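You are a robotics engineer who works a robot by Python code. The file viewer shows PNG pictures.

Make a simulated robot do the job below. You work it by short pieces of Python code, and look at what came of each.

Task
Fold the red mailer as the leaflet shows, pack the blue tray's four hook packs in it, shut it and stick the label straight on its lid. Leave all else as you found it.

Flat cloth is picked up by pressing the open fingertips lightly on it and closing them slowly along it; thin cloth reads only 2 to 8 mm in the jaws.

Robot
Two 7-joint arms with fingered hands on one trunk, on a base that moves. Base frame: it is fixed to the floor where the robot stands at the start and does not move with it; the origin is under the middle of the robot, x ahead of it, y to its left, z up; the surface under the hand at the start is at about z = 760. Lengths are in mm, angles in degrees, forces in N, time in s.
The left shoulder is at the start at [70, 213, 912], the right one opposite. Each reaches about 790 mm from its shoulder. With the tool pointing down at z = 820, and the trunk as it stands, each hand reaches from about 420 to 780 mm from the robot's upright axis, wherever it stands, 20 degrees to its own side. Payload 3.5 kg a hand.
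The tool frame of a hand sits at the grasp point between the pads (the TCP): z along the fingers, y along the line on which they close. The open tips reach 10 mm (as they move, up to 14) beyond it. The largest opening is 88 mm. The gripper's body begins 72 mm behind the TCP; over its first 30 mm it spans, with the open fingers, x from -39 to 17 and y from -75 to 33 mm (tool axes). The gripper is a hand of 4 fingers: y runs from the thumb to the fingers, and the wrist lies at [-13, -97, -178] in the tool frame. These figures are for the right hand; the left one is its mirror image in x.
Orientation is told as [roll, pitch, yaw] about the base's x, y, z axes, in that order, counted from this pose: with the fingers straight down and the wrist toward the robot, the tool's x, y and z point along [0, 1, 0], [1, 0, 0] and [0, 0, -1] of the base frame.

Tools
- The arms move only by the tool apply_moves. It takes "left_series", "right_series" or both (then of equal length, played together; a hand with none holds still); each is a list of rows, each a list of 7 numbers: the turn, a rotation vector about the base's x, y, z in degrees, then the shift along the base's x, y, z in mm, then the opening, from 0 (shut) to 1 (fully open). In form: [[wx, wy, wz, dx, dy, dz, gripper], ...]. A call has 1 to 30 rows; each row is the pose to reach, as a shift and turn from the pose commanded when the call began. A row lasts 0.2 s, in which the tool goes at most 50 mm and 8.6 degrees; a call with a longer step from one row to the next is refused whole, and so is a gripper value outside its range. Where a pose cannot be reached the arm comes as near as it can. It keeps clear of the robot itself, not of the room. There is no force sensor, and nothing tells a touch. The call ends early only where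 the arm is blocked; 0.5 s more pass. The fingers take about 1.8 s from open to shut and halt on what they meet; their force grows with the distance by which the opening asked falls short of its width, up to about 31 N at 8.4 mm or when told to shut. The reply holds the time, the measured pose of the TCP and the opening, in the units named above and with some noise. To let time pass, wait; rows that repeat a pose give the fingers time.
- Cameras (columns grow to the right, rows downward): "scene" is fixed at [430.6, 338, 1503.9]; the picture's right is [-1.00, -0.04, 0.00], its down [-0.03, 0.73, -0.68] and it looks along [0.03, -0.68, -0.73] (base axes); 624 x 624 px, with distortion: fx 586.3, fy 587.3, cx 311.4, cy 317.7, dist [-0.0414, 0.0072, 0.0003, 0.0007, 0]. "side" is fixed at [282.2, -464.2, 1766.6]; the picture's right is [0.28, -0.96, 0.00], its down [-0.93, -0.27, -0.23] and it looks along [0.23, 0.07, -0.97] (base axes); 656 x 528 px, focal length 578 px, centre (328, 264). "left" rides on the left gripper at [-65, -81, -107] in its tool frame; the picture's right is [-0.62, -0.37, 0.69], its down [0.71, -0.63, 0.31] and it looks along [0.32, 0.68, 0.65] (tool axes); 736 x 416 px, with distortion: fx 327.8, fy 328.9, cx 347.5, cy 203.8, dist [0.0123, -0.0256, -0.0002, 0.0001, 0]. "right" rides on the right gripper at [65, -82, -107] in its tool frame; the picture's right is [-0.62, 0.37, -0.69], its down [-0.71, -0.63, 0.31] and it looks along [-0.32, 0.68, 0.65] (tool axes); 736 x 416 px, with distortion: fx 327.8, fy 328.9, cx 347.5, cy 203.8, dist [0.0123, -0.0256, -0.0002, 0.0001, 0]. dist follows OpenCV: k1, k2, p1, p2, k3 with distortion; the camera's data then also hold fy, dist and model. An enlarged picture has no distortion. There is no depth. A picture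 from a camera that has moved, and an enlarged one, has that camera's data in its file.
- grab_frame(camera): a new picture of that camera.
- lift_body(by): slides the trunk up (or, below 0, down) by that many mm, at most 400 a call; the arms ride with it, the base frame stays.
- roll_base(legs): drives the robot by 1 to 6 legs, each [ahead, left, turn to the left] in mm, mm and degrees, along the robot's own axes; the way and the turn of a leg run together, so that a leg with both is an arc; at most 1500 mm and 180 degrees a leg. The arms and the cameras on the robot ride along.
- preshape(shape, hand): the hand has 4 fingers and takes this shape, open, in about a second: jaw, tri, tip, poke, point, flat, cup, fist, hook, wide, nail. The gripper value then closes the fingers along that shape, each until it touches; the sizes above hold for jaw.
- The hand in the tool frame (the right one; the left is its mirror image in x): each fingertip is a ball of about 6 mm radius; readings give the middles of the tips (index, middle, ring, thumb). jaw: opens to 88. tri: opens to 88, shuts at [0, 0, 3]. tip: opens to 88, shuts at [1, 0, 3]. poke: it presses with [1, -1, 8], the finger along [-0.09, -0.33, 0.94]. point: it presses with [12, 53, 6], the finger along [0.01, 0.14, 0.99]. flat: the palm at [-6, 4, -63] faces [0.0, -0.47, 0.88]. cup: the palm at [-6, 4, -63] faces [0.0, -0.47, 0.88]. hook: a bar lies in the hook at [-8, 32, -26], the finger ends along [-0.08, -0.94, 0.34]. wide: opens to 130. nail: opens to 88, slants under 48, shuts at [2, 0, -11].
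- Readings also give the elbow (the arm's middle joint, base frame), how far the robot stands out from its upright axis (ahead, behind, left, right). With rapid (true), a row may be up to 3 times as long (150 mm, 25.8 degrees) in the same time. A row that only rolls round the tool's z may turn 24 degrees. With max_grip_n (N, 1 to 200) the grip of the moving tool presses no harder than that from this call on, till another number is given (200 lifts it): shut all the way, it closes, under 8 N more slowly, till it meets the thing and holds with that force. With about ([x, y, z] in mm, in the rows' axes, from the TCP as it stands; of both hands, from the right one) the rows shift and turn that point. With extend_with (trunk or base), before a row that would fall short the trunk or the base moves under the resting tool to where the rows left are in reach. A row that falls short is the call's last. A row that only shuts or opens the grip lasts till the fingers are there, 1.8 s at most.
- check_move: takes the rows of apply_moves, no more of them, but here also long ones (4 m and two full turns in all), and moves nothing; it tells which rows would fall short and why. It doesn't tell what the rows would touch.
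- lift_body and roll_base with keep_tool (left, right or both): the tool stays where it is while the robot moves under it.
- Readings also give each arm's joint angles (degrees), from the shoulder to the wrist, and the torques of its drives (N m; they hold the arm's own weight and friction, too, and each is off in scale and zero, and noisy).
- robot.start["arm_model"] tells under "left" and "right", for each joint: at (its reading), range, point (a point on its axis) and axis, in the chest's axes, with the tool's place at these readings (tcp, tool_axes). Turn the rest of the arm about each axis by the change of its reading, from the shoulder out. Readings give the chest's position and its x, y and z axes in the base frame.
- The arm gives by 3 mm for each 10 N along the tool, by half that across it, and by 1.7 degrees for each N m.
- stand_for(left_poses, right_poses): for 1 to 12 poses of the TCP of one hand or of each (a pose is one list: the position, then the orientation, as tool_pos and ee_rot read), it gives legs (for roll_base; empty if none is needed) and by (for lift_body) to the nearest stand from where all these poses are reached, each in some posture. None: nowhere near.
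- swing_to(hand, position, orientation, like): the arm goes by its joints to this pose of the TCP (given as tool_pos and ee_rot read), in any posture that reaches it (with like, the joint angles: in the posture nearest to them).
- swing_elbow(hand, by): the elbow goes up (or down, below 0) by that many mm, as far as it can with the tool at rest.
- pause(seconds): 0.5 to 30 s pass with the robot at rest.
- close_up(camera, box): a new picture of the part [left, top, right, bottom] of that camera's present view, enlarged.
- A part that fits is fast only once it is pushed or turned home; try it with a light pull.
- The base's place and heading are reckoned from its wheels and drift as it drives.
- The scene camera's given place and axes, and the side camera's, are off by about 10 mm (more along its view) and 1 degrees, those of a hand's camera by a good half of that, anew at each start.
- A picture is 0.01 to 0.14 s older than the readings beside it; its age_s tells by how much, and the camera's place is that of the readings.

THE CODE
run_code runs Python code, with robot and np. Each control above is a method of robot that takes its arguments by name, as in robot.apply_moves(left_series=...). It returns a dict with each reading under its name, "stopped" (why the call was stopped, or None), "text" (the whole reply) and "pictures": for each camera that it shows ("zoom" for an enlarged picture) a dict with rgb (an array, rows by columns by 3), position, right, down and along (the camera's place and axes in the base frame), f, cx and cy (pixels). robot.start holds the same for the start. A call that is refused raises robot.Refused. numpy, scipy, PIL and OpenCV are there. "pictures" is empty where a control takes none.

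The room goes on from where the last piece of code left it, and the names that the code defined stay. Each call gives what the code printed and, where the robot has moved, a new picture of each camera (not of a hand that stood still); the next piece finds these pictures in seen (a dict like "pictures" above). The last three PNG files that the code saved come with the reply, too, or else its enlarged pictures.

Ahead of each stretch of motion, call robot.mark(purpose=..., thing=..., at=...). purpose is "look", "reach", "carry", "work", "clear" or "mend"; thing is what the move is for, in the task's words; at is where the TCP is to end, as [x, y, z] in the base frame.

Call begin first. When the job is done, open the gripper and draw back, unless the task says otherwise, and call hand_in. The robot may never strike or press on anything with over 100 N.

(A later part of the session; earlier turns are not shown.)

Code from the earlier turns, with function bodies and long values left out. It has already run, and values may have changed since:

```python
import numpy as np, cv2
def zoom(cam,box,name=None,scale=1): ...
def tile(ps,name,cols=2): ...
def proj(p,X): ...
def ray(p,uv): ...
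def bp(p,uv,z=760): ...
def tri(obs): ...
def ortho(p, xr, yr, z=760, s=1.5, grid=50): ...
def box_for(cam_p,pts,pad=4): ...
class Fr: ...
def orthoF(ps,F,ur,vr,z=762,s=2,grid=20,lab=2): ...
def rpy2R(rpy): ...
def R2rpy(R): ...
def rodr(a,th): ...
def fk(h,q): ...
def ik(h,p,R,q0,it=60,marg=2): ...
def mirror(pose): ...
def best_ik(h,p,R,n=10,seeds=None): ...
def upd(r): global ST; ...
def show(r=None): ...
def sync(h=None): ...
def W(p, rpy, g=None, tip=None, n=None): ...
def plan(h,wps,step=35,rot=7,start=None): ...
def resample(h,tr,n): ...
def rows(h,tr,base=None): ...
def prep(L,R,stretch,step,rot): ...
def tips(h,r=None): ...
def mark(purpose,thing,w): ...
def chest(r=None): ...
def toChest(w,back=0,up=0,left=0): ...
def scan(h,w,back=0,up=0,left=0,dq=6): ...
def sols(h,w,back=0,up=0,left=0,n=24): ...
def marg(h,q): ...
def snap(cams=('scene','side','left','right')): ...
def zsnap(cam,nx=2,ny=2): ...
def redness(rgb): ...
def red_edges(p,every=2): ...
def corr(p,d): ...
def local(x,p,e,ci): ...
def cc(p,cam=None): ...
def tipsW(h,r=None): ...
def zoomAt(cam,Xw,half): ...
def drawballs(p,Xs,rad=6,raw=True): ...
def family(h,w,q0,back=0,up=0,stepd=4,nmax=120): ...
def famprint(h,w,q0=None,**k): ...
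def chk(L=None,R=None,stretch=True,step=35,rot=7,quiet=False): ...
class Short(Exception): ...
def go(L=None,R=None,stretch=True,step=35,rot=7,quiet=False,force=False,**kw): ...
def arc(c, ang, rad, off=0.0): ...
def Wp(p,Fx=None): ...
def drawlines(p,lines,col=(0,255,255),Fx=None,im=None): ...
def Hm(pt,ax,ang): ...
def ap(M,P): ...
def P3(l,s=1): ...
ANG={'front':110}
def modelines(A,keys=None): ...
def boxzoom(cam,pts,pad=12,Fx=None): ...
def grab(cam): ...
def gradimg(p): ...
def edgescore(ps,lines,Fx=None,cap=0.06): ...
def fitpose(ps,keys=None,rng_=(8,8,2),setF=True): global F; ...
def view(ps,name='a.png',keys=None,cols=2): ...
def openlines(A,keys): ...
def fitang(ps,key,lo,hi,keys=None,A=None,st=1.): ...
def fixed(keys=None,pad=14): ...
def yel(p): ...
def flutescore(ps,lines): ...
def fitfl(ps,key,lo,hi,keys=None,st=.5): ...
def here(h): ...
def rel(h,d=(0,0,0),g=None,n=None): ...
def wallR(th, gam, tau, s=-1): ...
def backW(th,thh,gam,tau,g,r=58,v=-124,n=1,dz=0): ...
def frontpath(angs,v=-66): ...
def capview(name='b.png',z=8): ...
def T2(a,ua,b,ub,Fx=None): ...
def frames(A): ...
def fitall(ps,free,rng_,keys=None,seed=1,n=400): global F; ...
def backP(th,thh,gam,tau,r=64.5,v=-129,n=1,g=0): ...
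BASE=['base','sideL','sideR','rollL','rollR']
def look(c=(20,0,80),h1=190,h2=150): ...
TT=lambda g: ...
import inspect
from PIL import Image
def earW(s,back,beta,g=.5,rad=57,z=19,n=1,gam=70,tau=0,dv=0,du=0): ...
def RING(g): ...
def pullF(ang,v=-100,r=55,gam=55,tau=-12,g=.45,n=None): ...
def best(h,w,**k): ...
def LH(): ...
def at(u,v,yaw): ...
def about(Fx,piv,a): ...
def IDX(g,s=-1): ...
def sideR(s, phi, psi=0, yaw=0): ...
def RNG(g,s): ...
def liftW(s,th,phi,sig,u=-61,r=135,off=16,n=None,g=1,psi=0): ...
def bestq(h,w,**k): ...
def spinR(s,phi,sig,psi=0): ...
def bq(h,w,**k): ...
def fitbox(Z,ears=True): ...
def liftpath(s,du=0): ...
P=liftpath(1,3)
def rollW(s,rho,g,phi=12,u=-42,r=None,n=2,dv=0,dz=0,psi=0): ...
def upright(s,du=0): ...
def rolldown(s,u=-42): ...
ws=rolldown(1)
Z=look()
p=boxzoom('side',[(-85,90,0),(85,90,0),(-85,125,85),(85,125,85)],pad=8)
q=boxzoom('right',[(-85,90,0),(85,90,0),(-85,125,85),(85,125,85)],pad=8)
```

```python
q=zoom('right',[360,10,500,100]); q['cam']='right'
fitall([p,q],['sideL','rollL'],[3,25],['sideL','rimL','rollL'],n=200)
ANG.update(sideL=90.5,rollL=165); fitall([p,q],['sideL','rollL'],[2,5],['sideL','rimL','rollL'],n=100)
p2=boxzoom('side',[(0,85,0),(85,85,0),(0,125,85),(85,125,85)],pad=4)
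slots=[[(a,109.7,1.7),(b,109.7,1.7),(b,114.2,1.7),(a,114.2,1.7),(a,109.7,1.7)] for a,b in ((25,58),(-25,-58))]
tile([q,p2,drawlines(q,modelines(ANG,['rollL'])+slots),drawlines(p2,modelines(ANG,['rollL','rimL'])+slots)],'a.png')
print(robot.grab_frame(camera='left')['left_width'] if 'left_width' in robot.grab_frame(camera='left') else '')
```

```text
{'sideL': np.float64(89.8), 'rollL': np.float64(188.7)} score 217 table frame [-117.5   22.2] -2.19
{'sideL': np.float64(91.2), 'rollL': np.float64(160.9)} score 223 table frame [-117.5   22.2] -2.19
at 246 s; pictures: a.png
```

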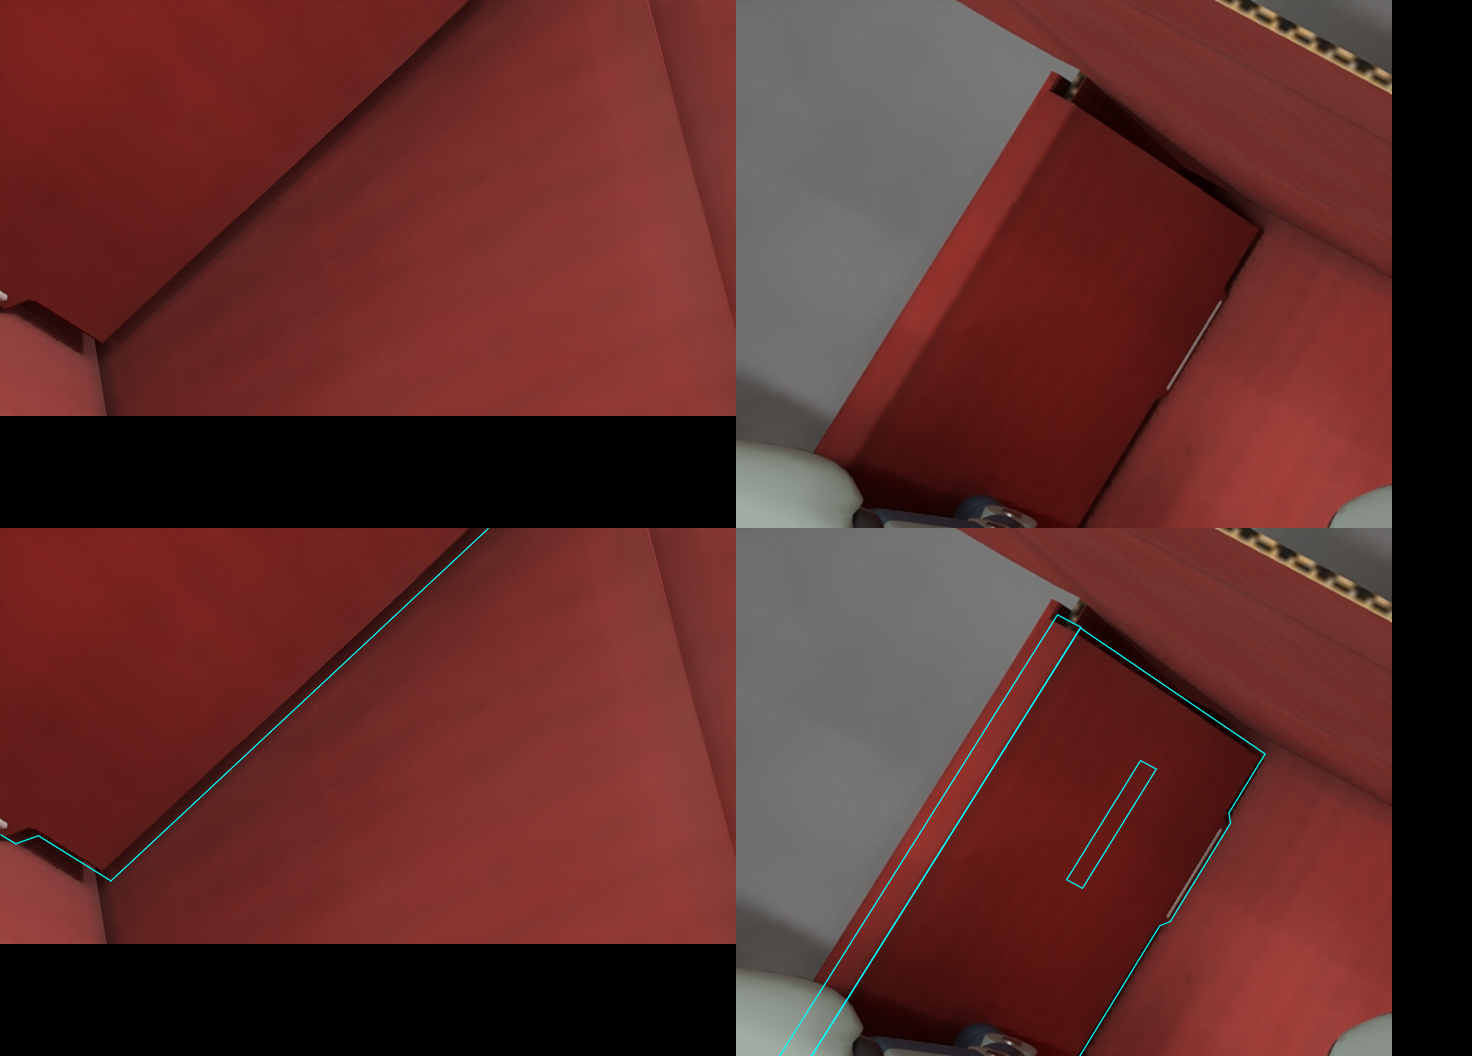

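```python
q=zoom('right',[275,0,455,100]); q['cam']='right'
l=robot.grab_frame(camera='left')['pictures']['left']
q2=zoom('left',[250,155,356,215]); q2['cam']='left'
q3=zoomAt('scene',Wp((80,115,70)),26)
q4=zoomAt('scene',Wp((40,115,40)),52)
tile([q,q2,q3,q4],'a.png')
r=robot.check_move(left_series=[[0,0,0,0,0,0,0]])
print(r['text'])
```

```text
every row is in reach
left fingertips at the last pose, as now bent (base frame): [[278.0, -59.0, 793.0], [292.0, -62.0, 795.0], [305.0, -64.0, 801.0], [288.0, -30.0, 795.0]]
at 246 s; pictures: scene, side, a.png
```

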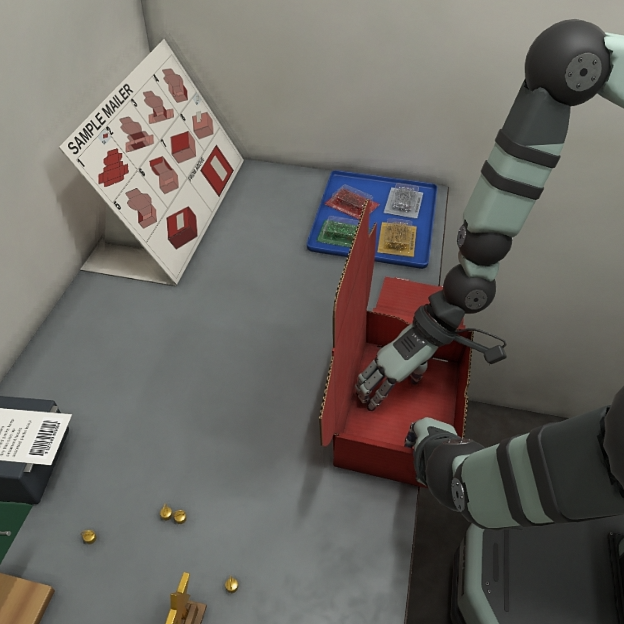

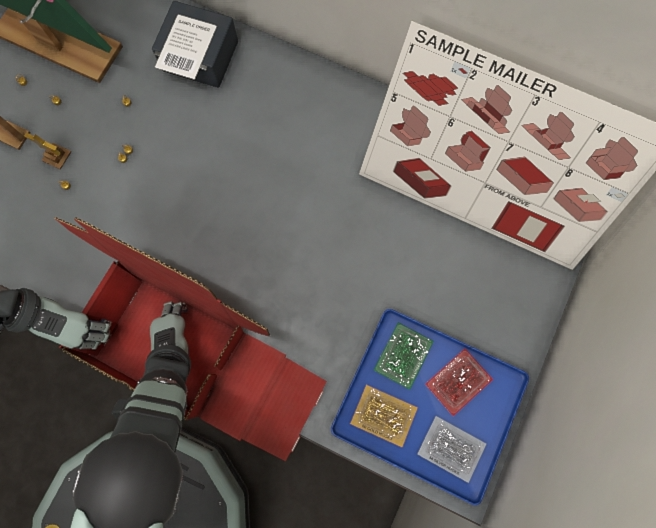

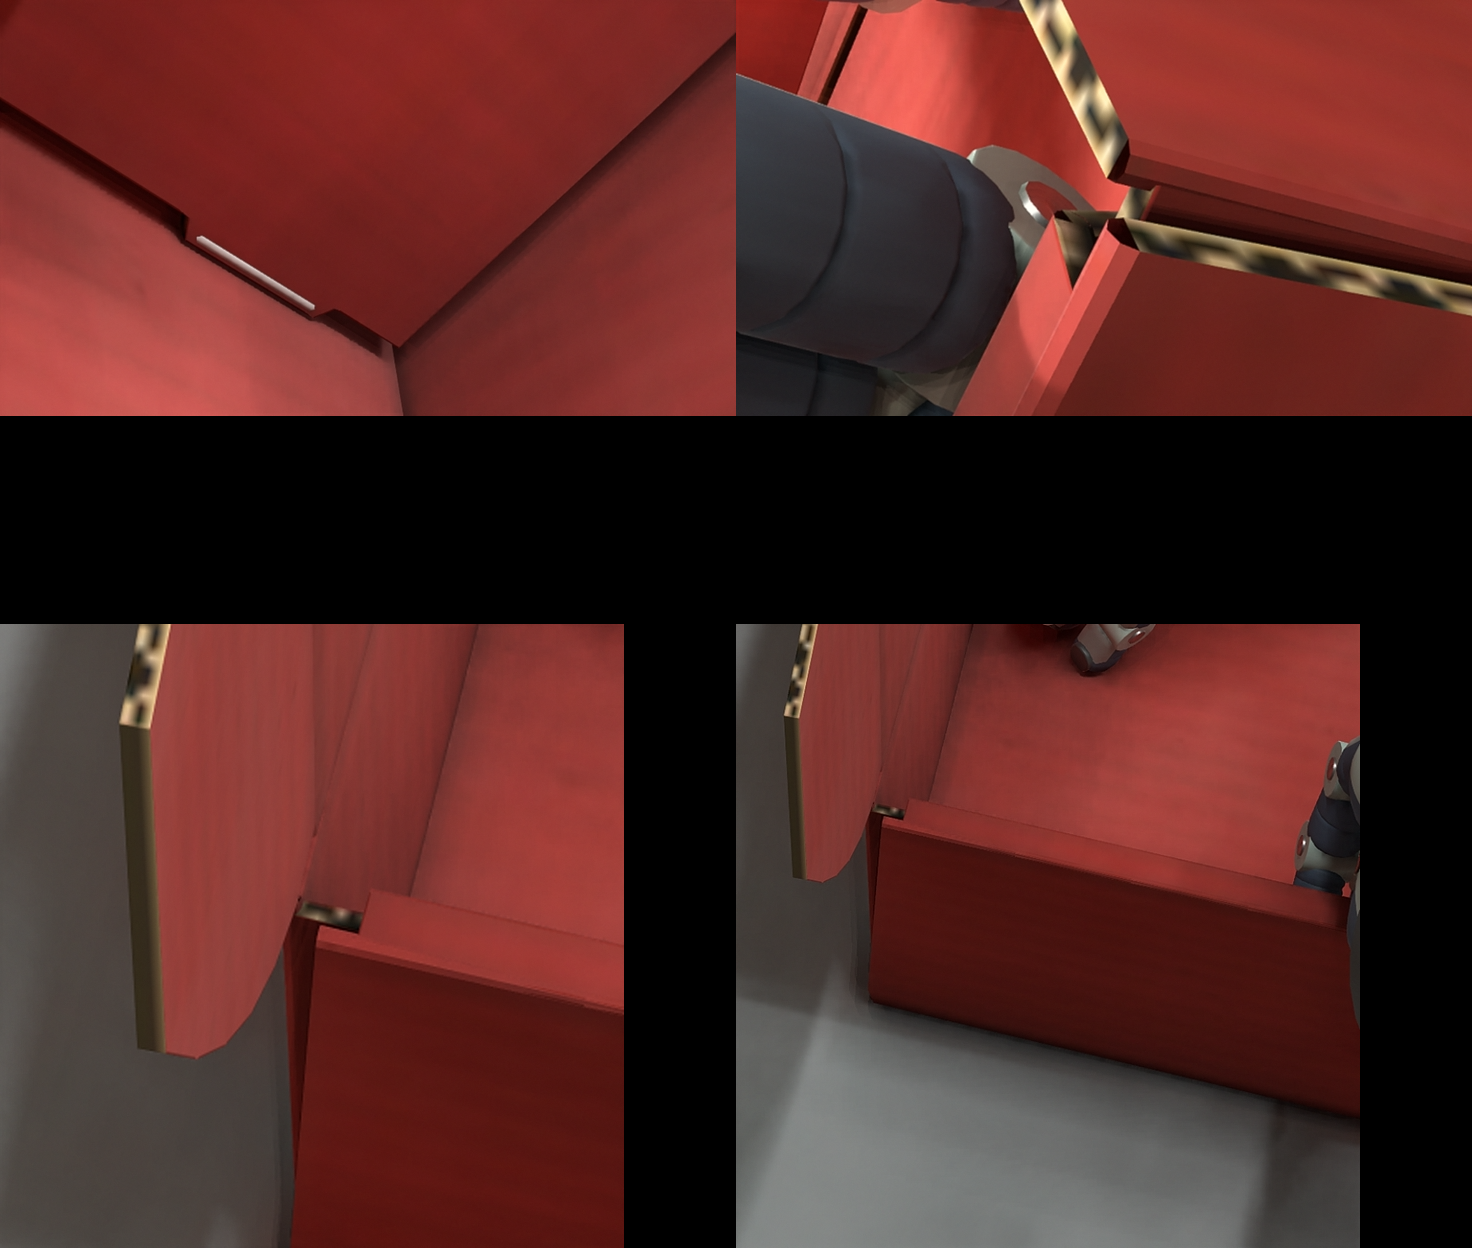

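```python
mark('work','red mailer left inner panel tabs',rel('left'))
r=go(L=[rel('left',g=0,n=5)],max_grip_n=200)
print(tips('left').round(1))
p2=boxzoom('side',[(-85,85,0),(85,85,0),(-85,125,85),(85,125,85)],pad=4); q=zoom('right',[230,0,500,150]); q['cam']='right'
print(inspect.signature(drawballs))
tile([p2,q],'a.png')
```

```text
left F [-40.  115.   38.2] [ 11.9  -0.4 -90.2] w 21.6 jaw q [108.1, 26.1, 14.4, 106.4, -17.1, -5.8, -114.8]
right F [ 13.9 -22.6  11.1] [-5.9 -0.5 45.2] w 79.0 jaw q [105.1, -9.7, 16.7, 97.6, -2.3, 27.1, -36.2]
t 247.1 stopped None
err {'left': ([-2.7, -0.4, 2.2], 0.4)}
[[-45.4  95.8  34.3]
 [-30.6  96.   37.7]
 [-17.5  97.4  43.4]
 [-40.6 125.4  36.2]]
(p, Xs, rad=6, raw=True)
at 248 s; pictures: scene, left, side, a.png
```

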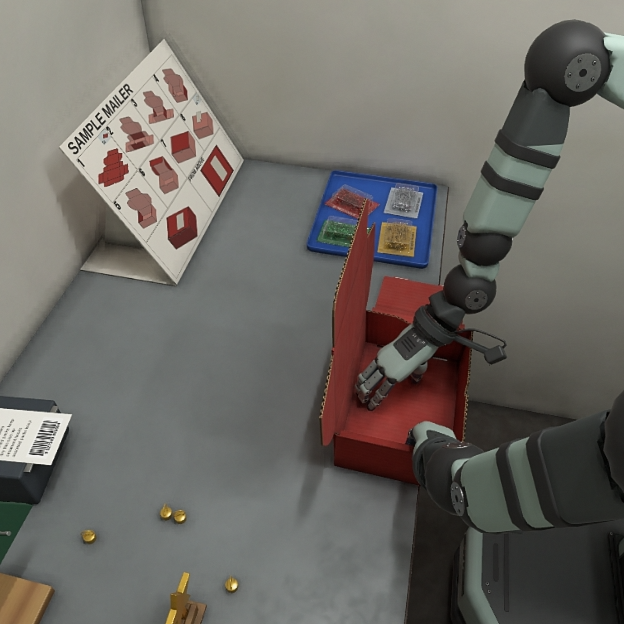

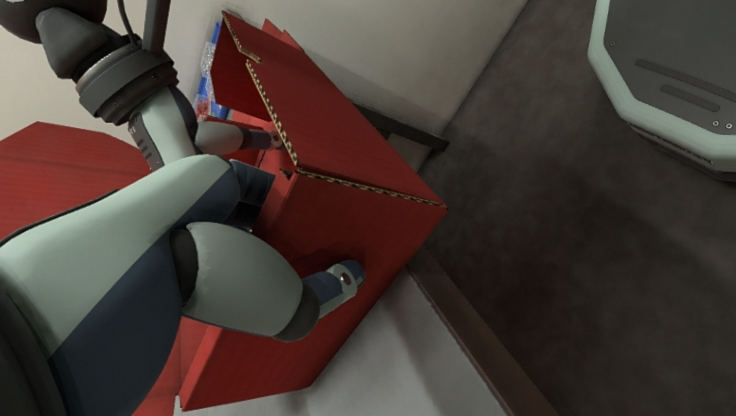

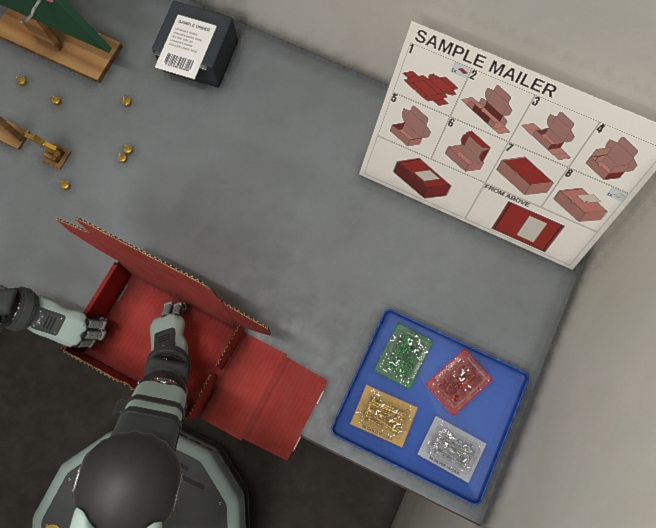

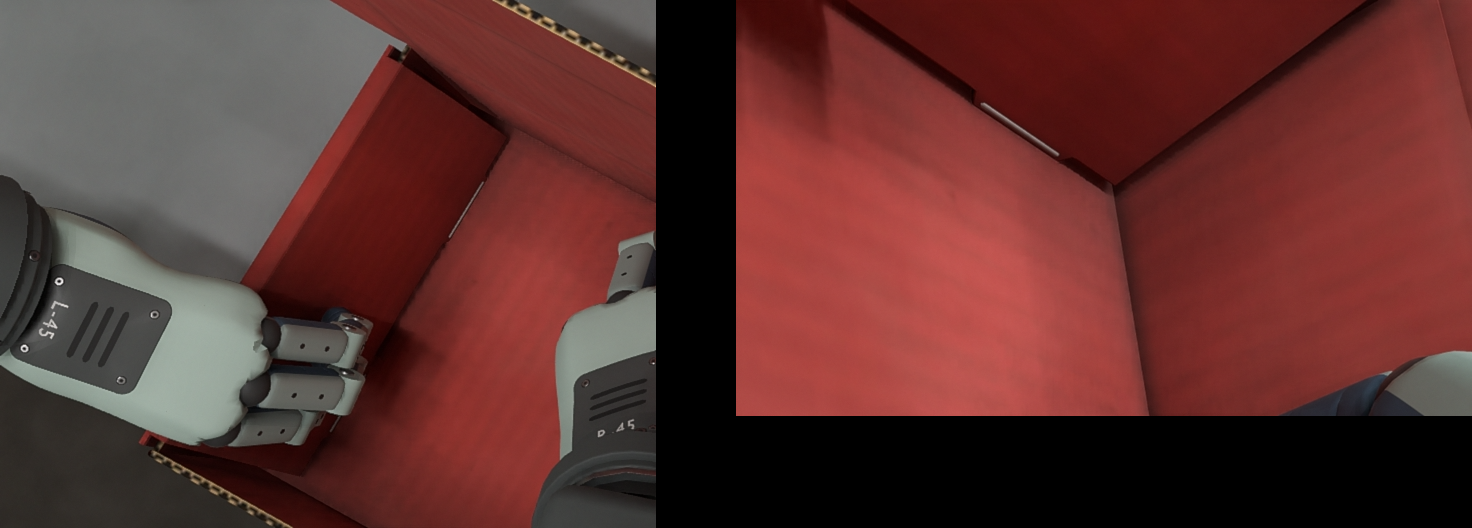

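```python
sa=boxzoom('side',[(15,85,0),(85,85,0),(15,125,85),(85,125,85)],pad=3)
ra=zoom('right',[275,0,425,85]); ra['cam']='right'
sc=zoomAt('scene',Wp((60,115,60)),40)
tile([sa,ra,sc],'a.png')
Image.fromarray(drawballs(p2,tipsW('left'))).save('b.png')
print(robot.pause.__doc__)
```

```text
None
at 248 s; pictures: a.png, b.png
```

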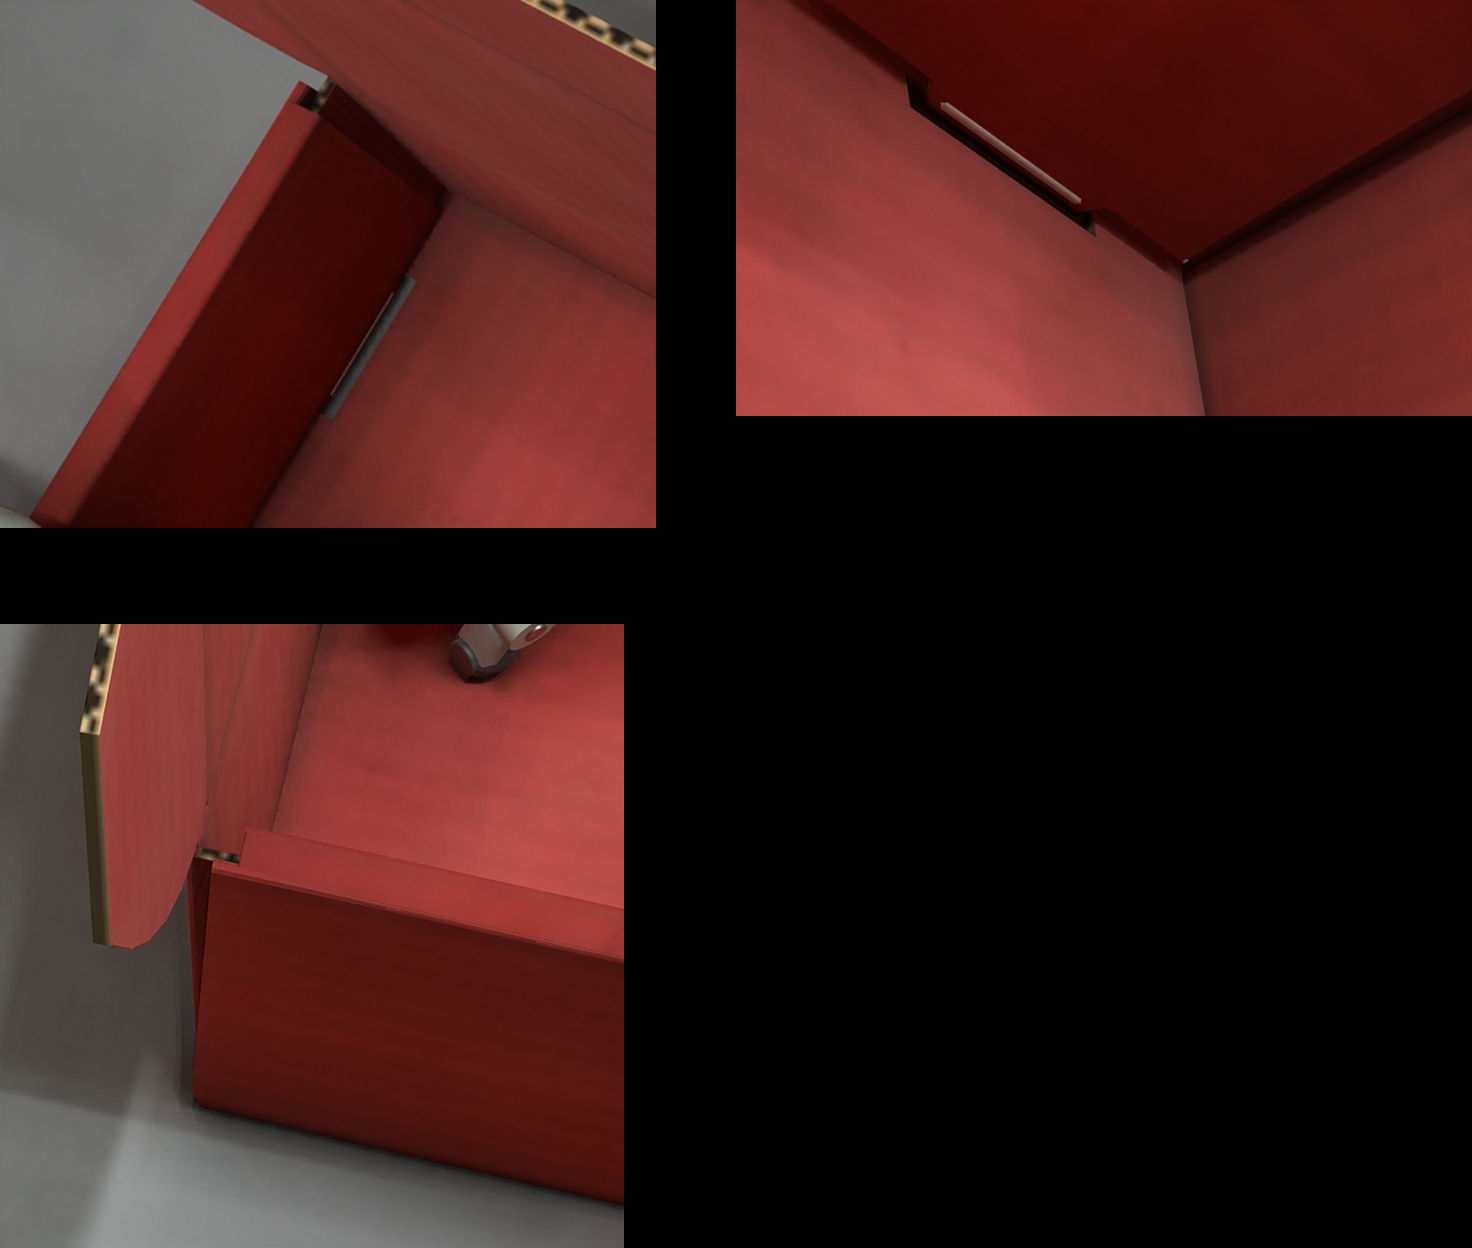

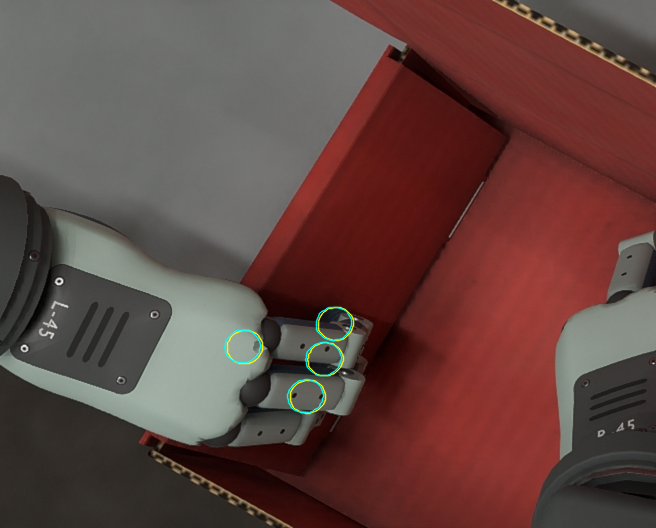

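```python
print('catch far',T2(sa,(392,294),ra,(344,201)),'near',T2(sa,(333,395),ra,(207,105)))
print('slot inner far',T2(sa,(416,281),ra,(360,237)),'near',T2(sa,(333,419),ra,(174,106)))
print('corner',T2(sa,(441,205),ra,(447,261)))
print('rim inner back',T2(sa,(318,113),sc,(246,203)),'outer back',T2(sa,(300,82),sc,(212,245)))
Z=look(); fitfl(Z,'front',75,105); fitfl(Z,'back',70,100,keys=['back','lid','tuck','wingL','wingR'])
fl=boxzoom('side',[(-85,85,0),(-15,85,0),(-85,125,85),(-15,125,85)],pad=3)
ra2=zoom('right',[290,5,380,56]); ra2['cam']='right'
tile([fl,ra2],'a.png')
```

```text
catch far (array([ 51.6, 109.7,   5.2]), array([0.2, 0.2])) near (array([ 27.9, 109.3,   5. ]), array([0.3, 0.3]))
slot inner far (array([ 56.2, 107.6,   3.7]), array([0.4, 0.4])) near (array([ 23.6, 107.1,   3.9]), array([0.5, 0.5]))
corner (array([ 72.2, 110.8,   6.1]), array([0.4, 0.4]))
rim inner back (array([ 74.5, 110.4,  81.6]), array([0.1, 0.1])) outer back (array([ 78.3, 118.1,  78.7]), array([0., 0.]))
front 88.0 flute peaks [(88.0, 59), (80.5, 32), (75.5, 32)] median 31
back 87.0 flute peaks [(87.0, 167), (99.5, 137), (84.5, 136)] median 108
at 248 s; pictures: a.png
```

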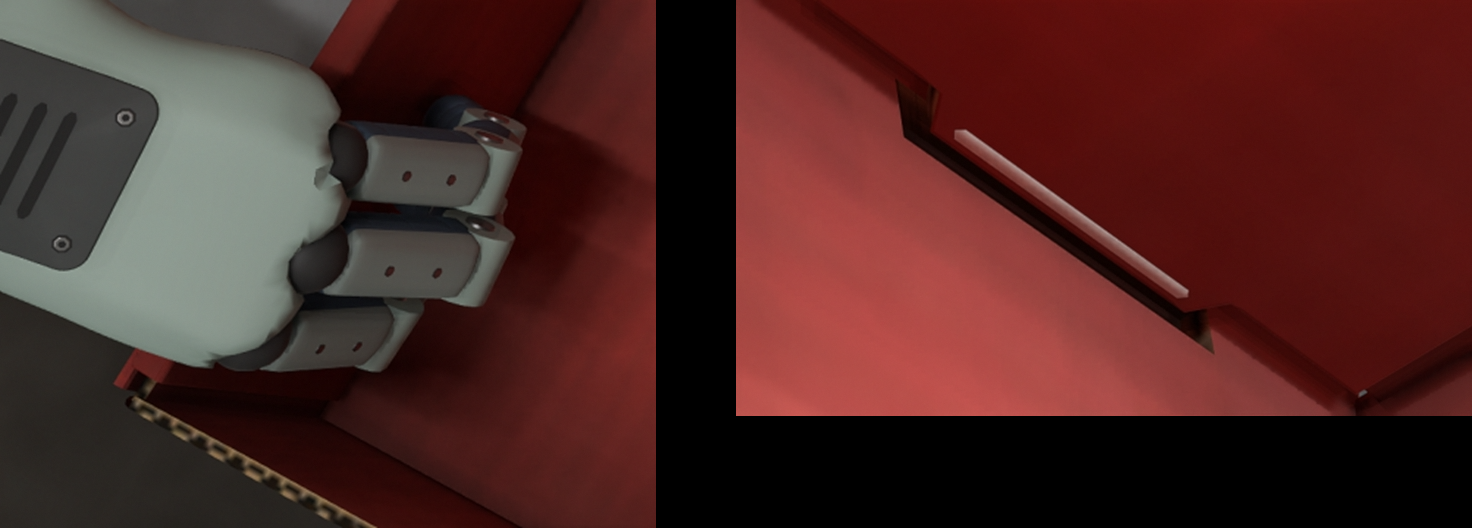

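```python
w=rel('left',(0,0,-8),n=3); mark('work','red mailer left inner panel tabs',w)
go(L=[w])
print(tips('left').round(1))
sa=boxzoom('side',[(15,85,0),(85,85,0),(15,125,85),(85,125,85)],pad=3)
ra=zoom('right',[290,5,380,56]); ra['cam']='right'
sc=zoomAt('scene',Wp((60,115,60)),40)
tile([sa,ra,sc],'a.png')
```

```text
left F [-41.4 117.2  34.8] [ 12.1  -0.3 -90.2] w 13.4 jaw q [107.5, 26.1, 14.2, 105.8, -17.4, -5.9, -115.2]
right F [ 16.  -22.9  11.2] [-6.2 -0.6 45.2] w 79.0 jaw q [104.8, -9.6, 16.5, 97.4, -2.6, 27.3, -36.5]
t 249.0 stopped None
err {'left': ([-4.1, 1.9, 6.8], 0.3)}
[[-41.3 106.3  32.3]
 [-32.1 105.   35.3]
 [-19.4 105.2  40.3]
 [-40.5 122.7  36.2]]
at 249 s; pictures: scene, side, a.png
```

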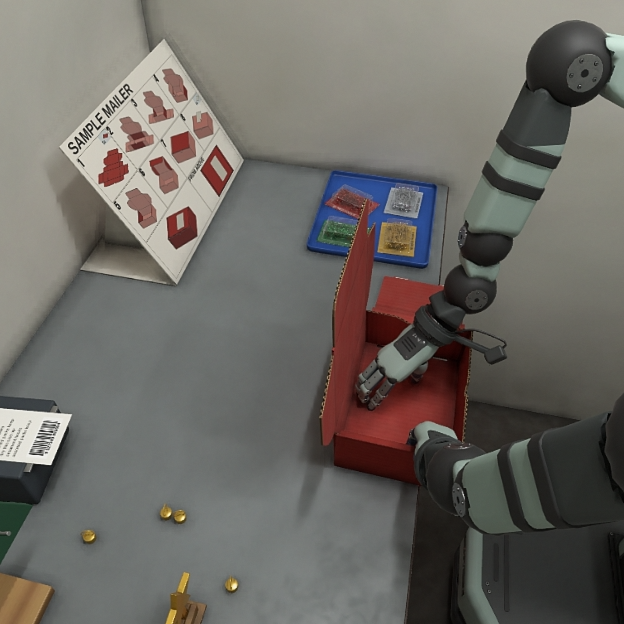

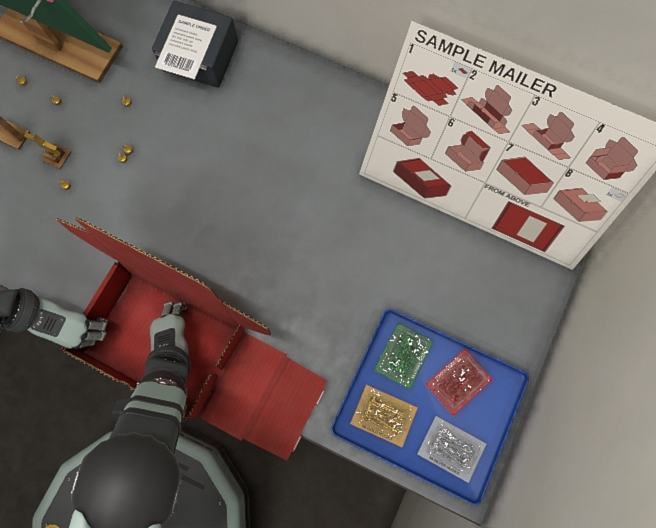

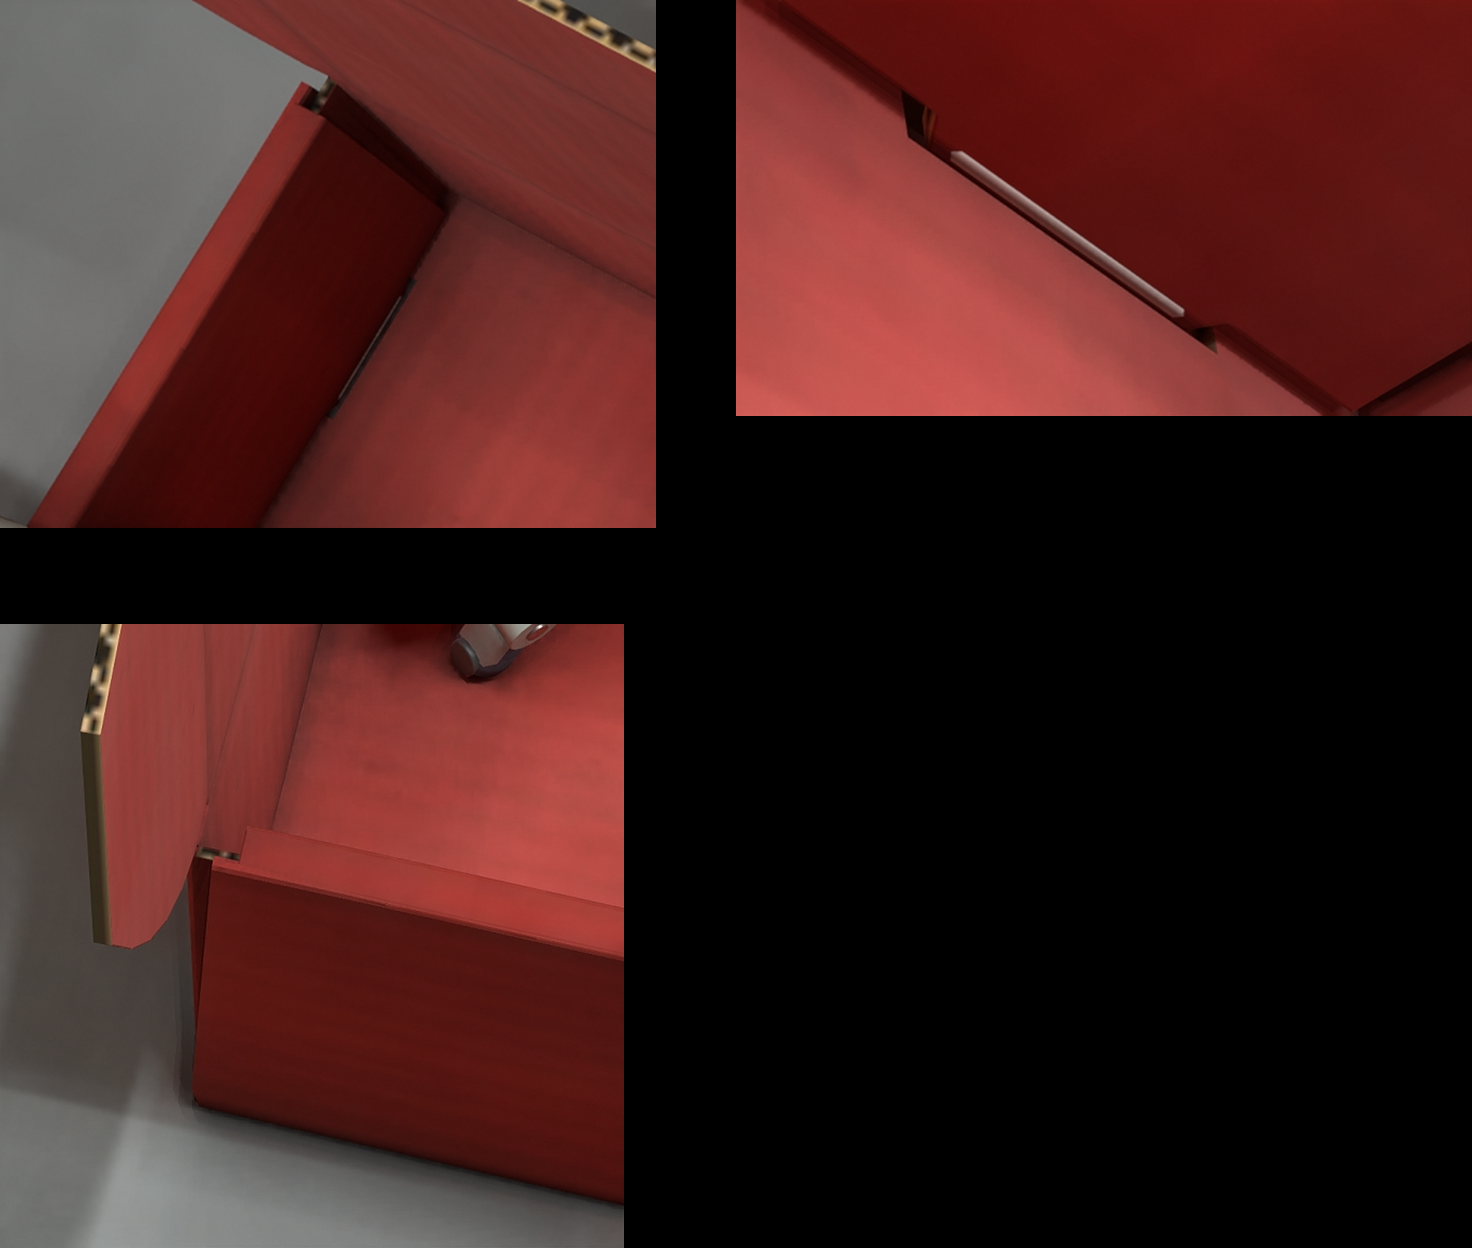

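```python
print('catch far',T2(sa,(400,297),ra,(447,314)),'near',T2(sa,(340,400),ra,(217,155)))
print('slot inner far',T2(sa,(416,281),ra,(481,352)),'near',T2(sa,(333,419),ra,(172,137)))
print('corner',T2(sa,(447,212),ra,(617,411)))
print('rim inner back',T2(sa,(323,115),sc,(247,203)),'outer back',T2(sa,(302,82),sc,(213,243)))
ra=zoom('right',[290,5,380,56]); ra['cam']='right'
sa2=boxzoom('side',[(20,100,0),(75,100,0),(20,115,10),(75,115,10)],pad=3)
tile([sa2,ra],'a.png')
```

```text
catch far (array([ 51.9, 108.4,   4.2]), array([0.3, 0.3])) near (array([ 27.7, 107.8,   4.2]), array([0.4, 0.4]))
slot inner far (array([ 56.2, 107.5,   3.8]), array([0.4, 0.4])) near (array([ 23.6, 107. ,   3.9]), array([0.3, 0.3]))
corner (array([ 71.6, 109. ,   5.5]), array([0.4, 0.4]))
rim inner back (array([ 74.5, 109.7,  80.6]), array([0.2, 0.2])) outer back (array([ 78.4, 117.7,  78.8]), array([0.1, 0.1]))
at 249 s; pictures: a.png
```

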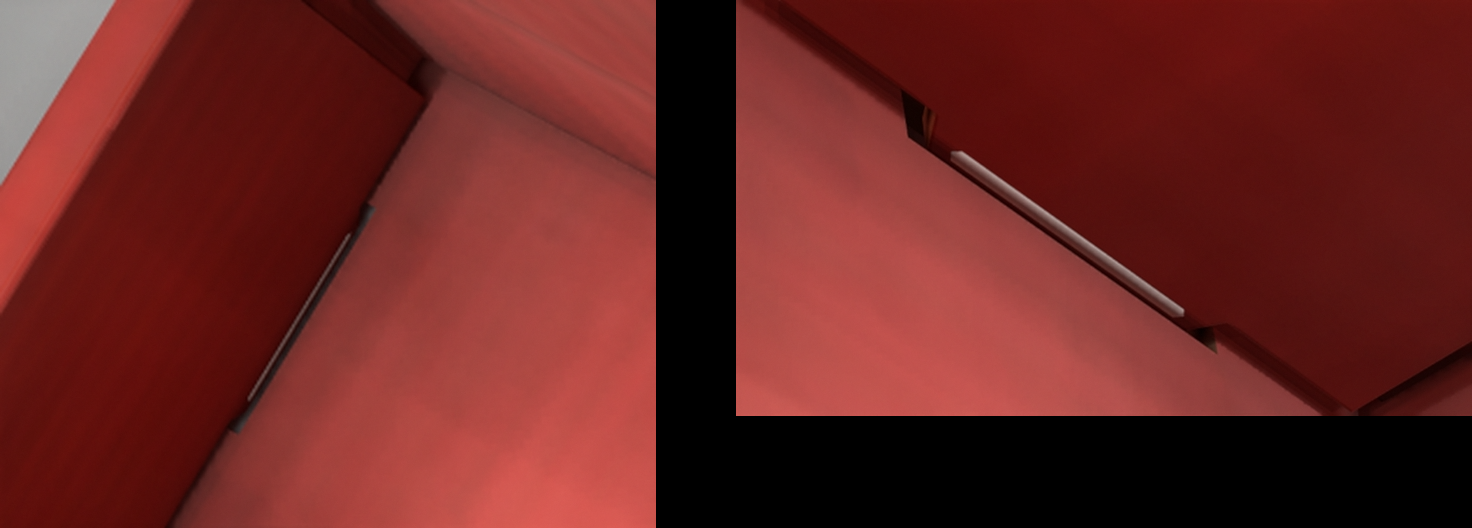

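```python
w=rel('left',(0,0,-6),n=2); mark('work','red mailer left inner panel tabs',w)
go(L=[w])
print(tips('left').round(1))
ra2=zoom('right',[290,5,380,56]); ra2['cam']='right'
sa3=boxzoom('side',[(20,100,0),(75,100,0),(20,115,10),(75,115,10)],pad=3)
tile([sa2,ra,sa3,ra2],'a.png')
```

```text
left F [-40.4 115.2  30.8] [ 12.4  -0.5 -90.3] w 13.4 jaw q [106.6, 26.1, 14.3, 105.1, -17.9, -5.8, -115.5]
right F [ 15.7 -23.   11.2] [-6.2 -0.6 45.2] w 79.2 jaw q [104.7, -9.6, 16.4, 97.2, -2.6, 27.2, -36.4]
t 249.8 stopped None
err {'left': ([-3.1, -0.2, 8.8], 0.7)}
[[-41.3 105.5  30.1]
 [-32.2 104.3  31.6]
 [-18.4 103.1  36.5]
 [-39.4 120.6  32.2]]
at 250 s; pictures: scene, left, side, a.png
```

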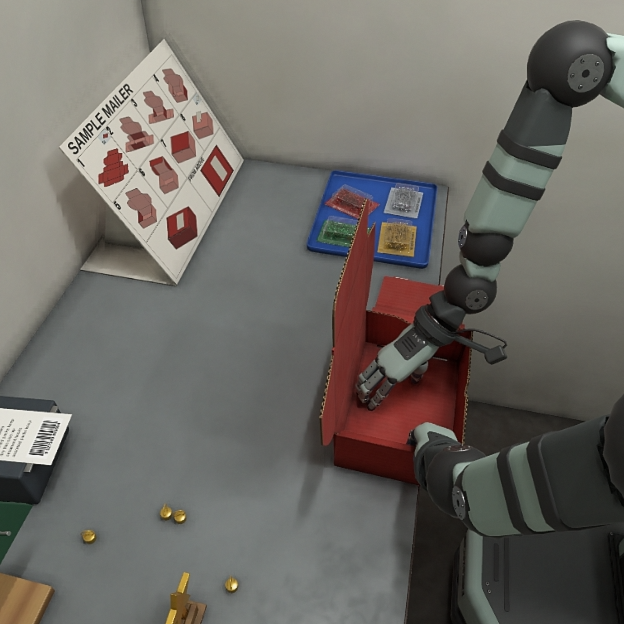

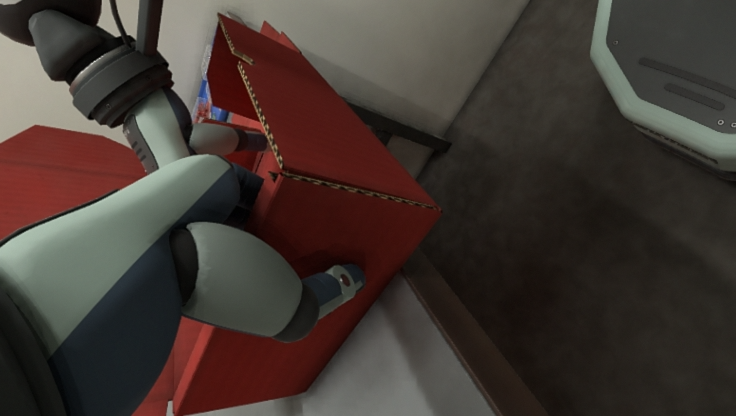

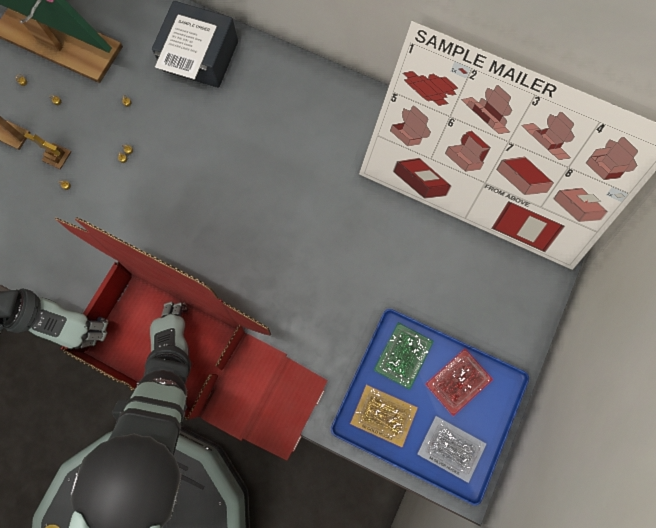

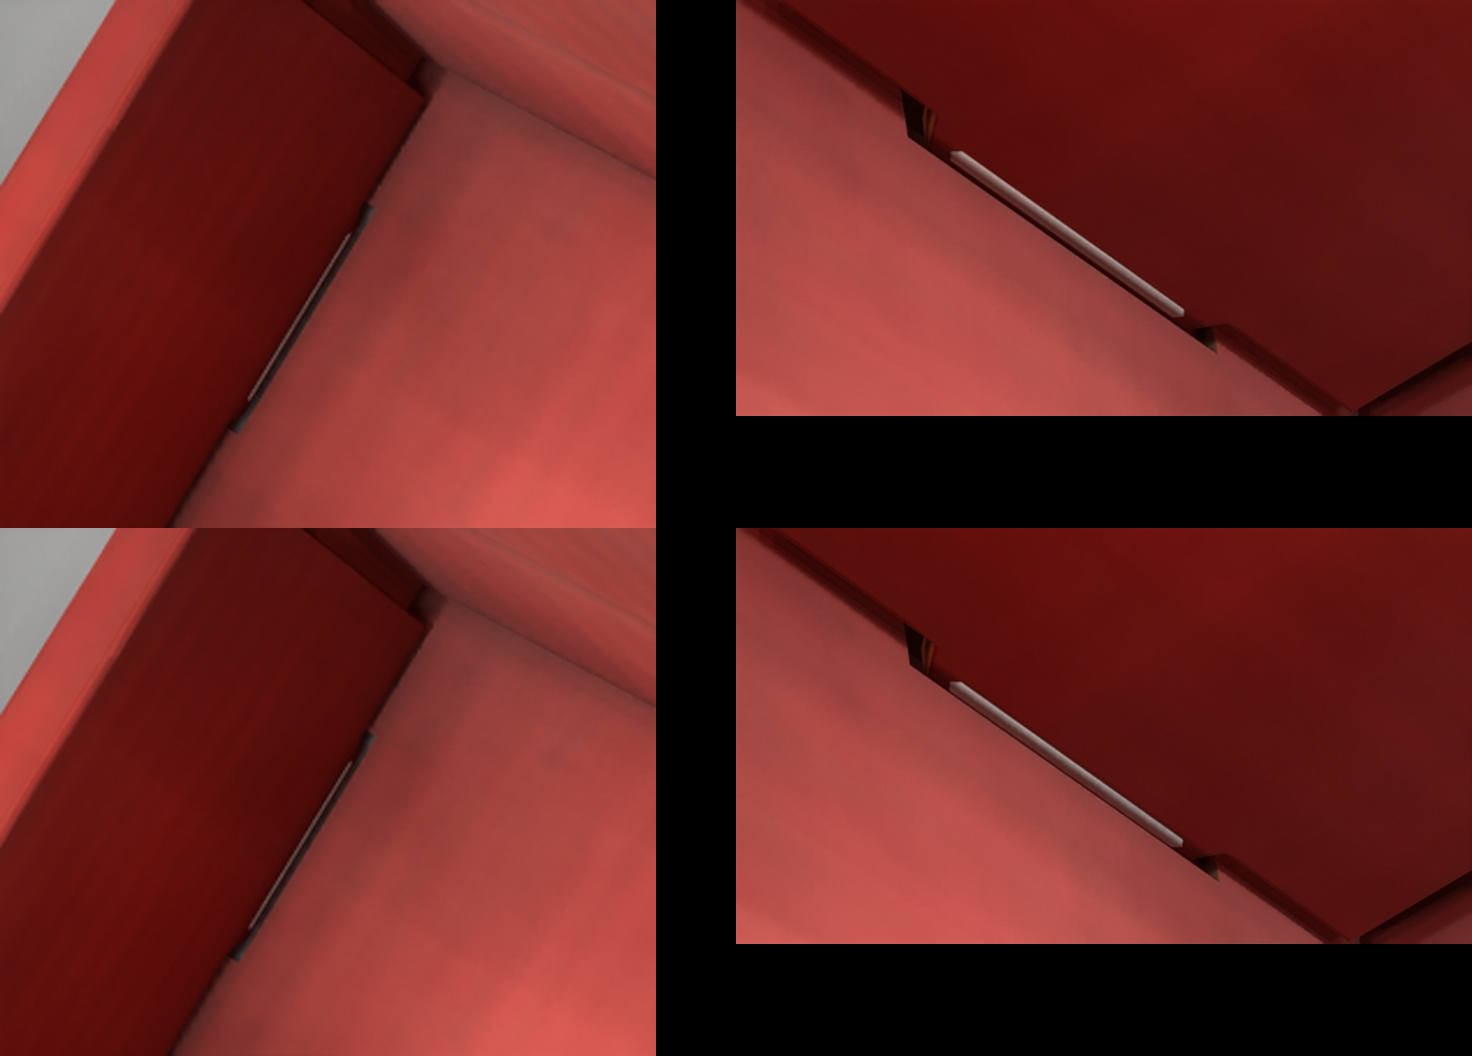

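```python
w=rel('left',(0,0,12),g=.55,n=5); mark('clear','red mailer left side wall',w)
go(L=[rel('left',(0,0,2),g=.15,n=2),w])
print(tips('left').round(1))
ra2=zoom('right',[290,5,380,56]); ra2['cam']='right'
sa3=boxzoom('side',[(-85,85,0),(85,85,0),(-85,125,85),(85,125,85)],pad=4)
tile([sa3,ra2],'a.png')
```

```text
left F [-39.7 118.6  34.5] [ 11.9  -0.1 -90. ] w 46.2 jaw q [107.9, 26.0, 14.0, 106.1, -17.2, -5.6, -114.8]
right F [ 16.4 -22.9  11.1] [-6.1 -0.7 45.2] w 78.9 jaw q [105.0, -9.6, 16.6, 97.8, -2.6, 27.5, -36.4]
t 251.6 stopped None
err {'left': ([-2.4, 3.2, 0.5], 0.2)}
[[-43.4  86.8  30.5]
 [-30.3  87.5  33.7]
 [-17.7  88.5  39.6]
 [-39.4 148.5  31.5]]
at 252 s; pictures: scene, left, side, a.png
```

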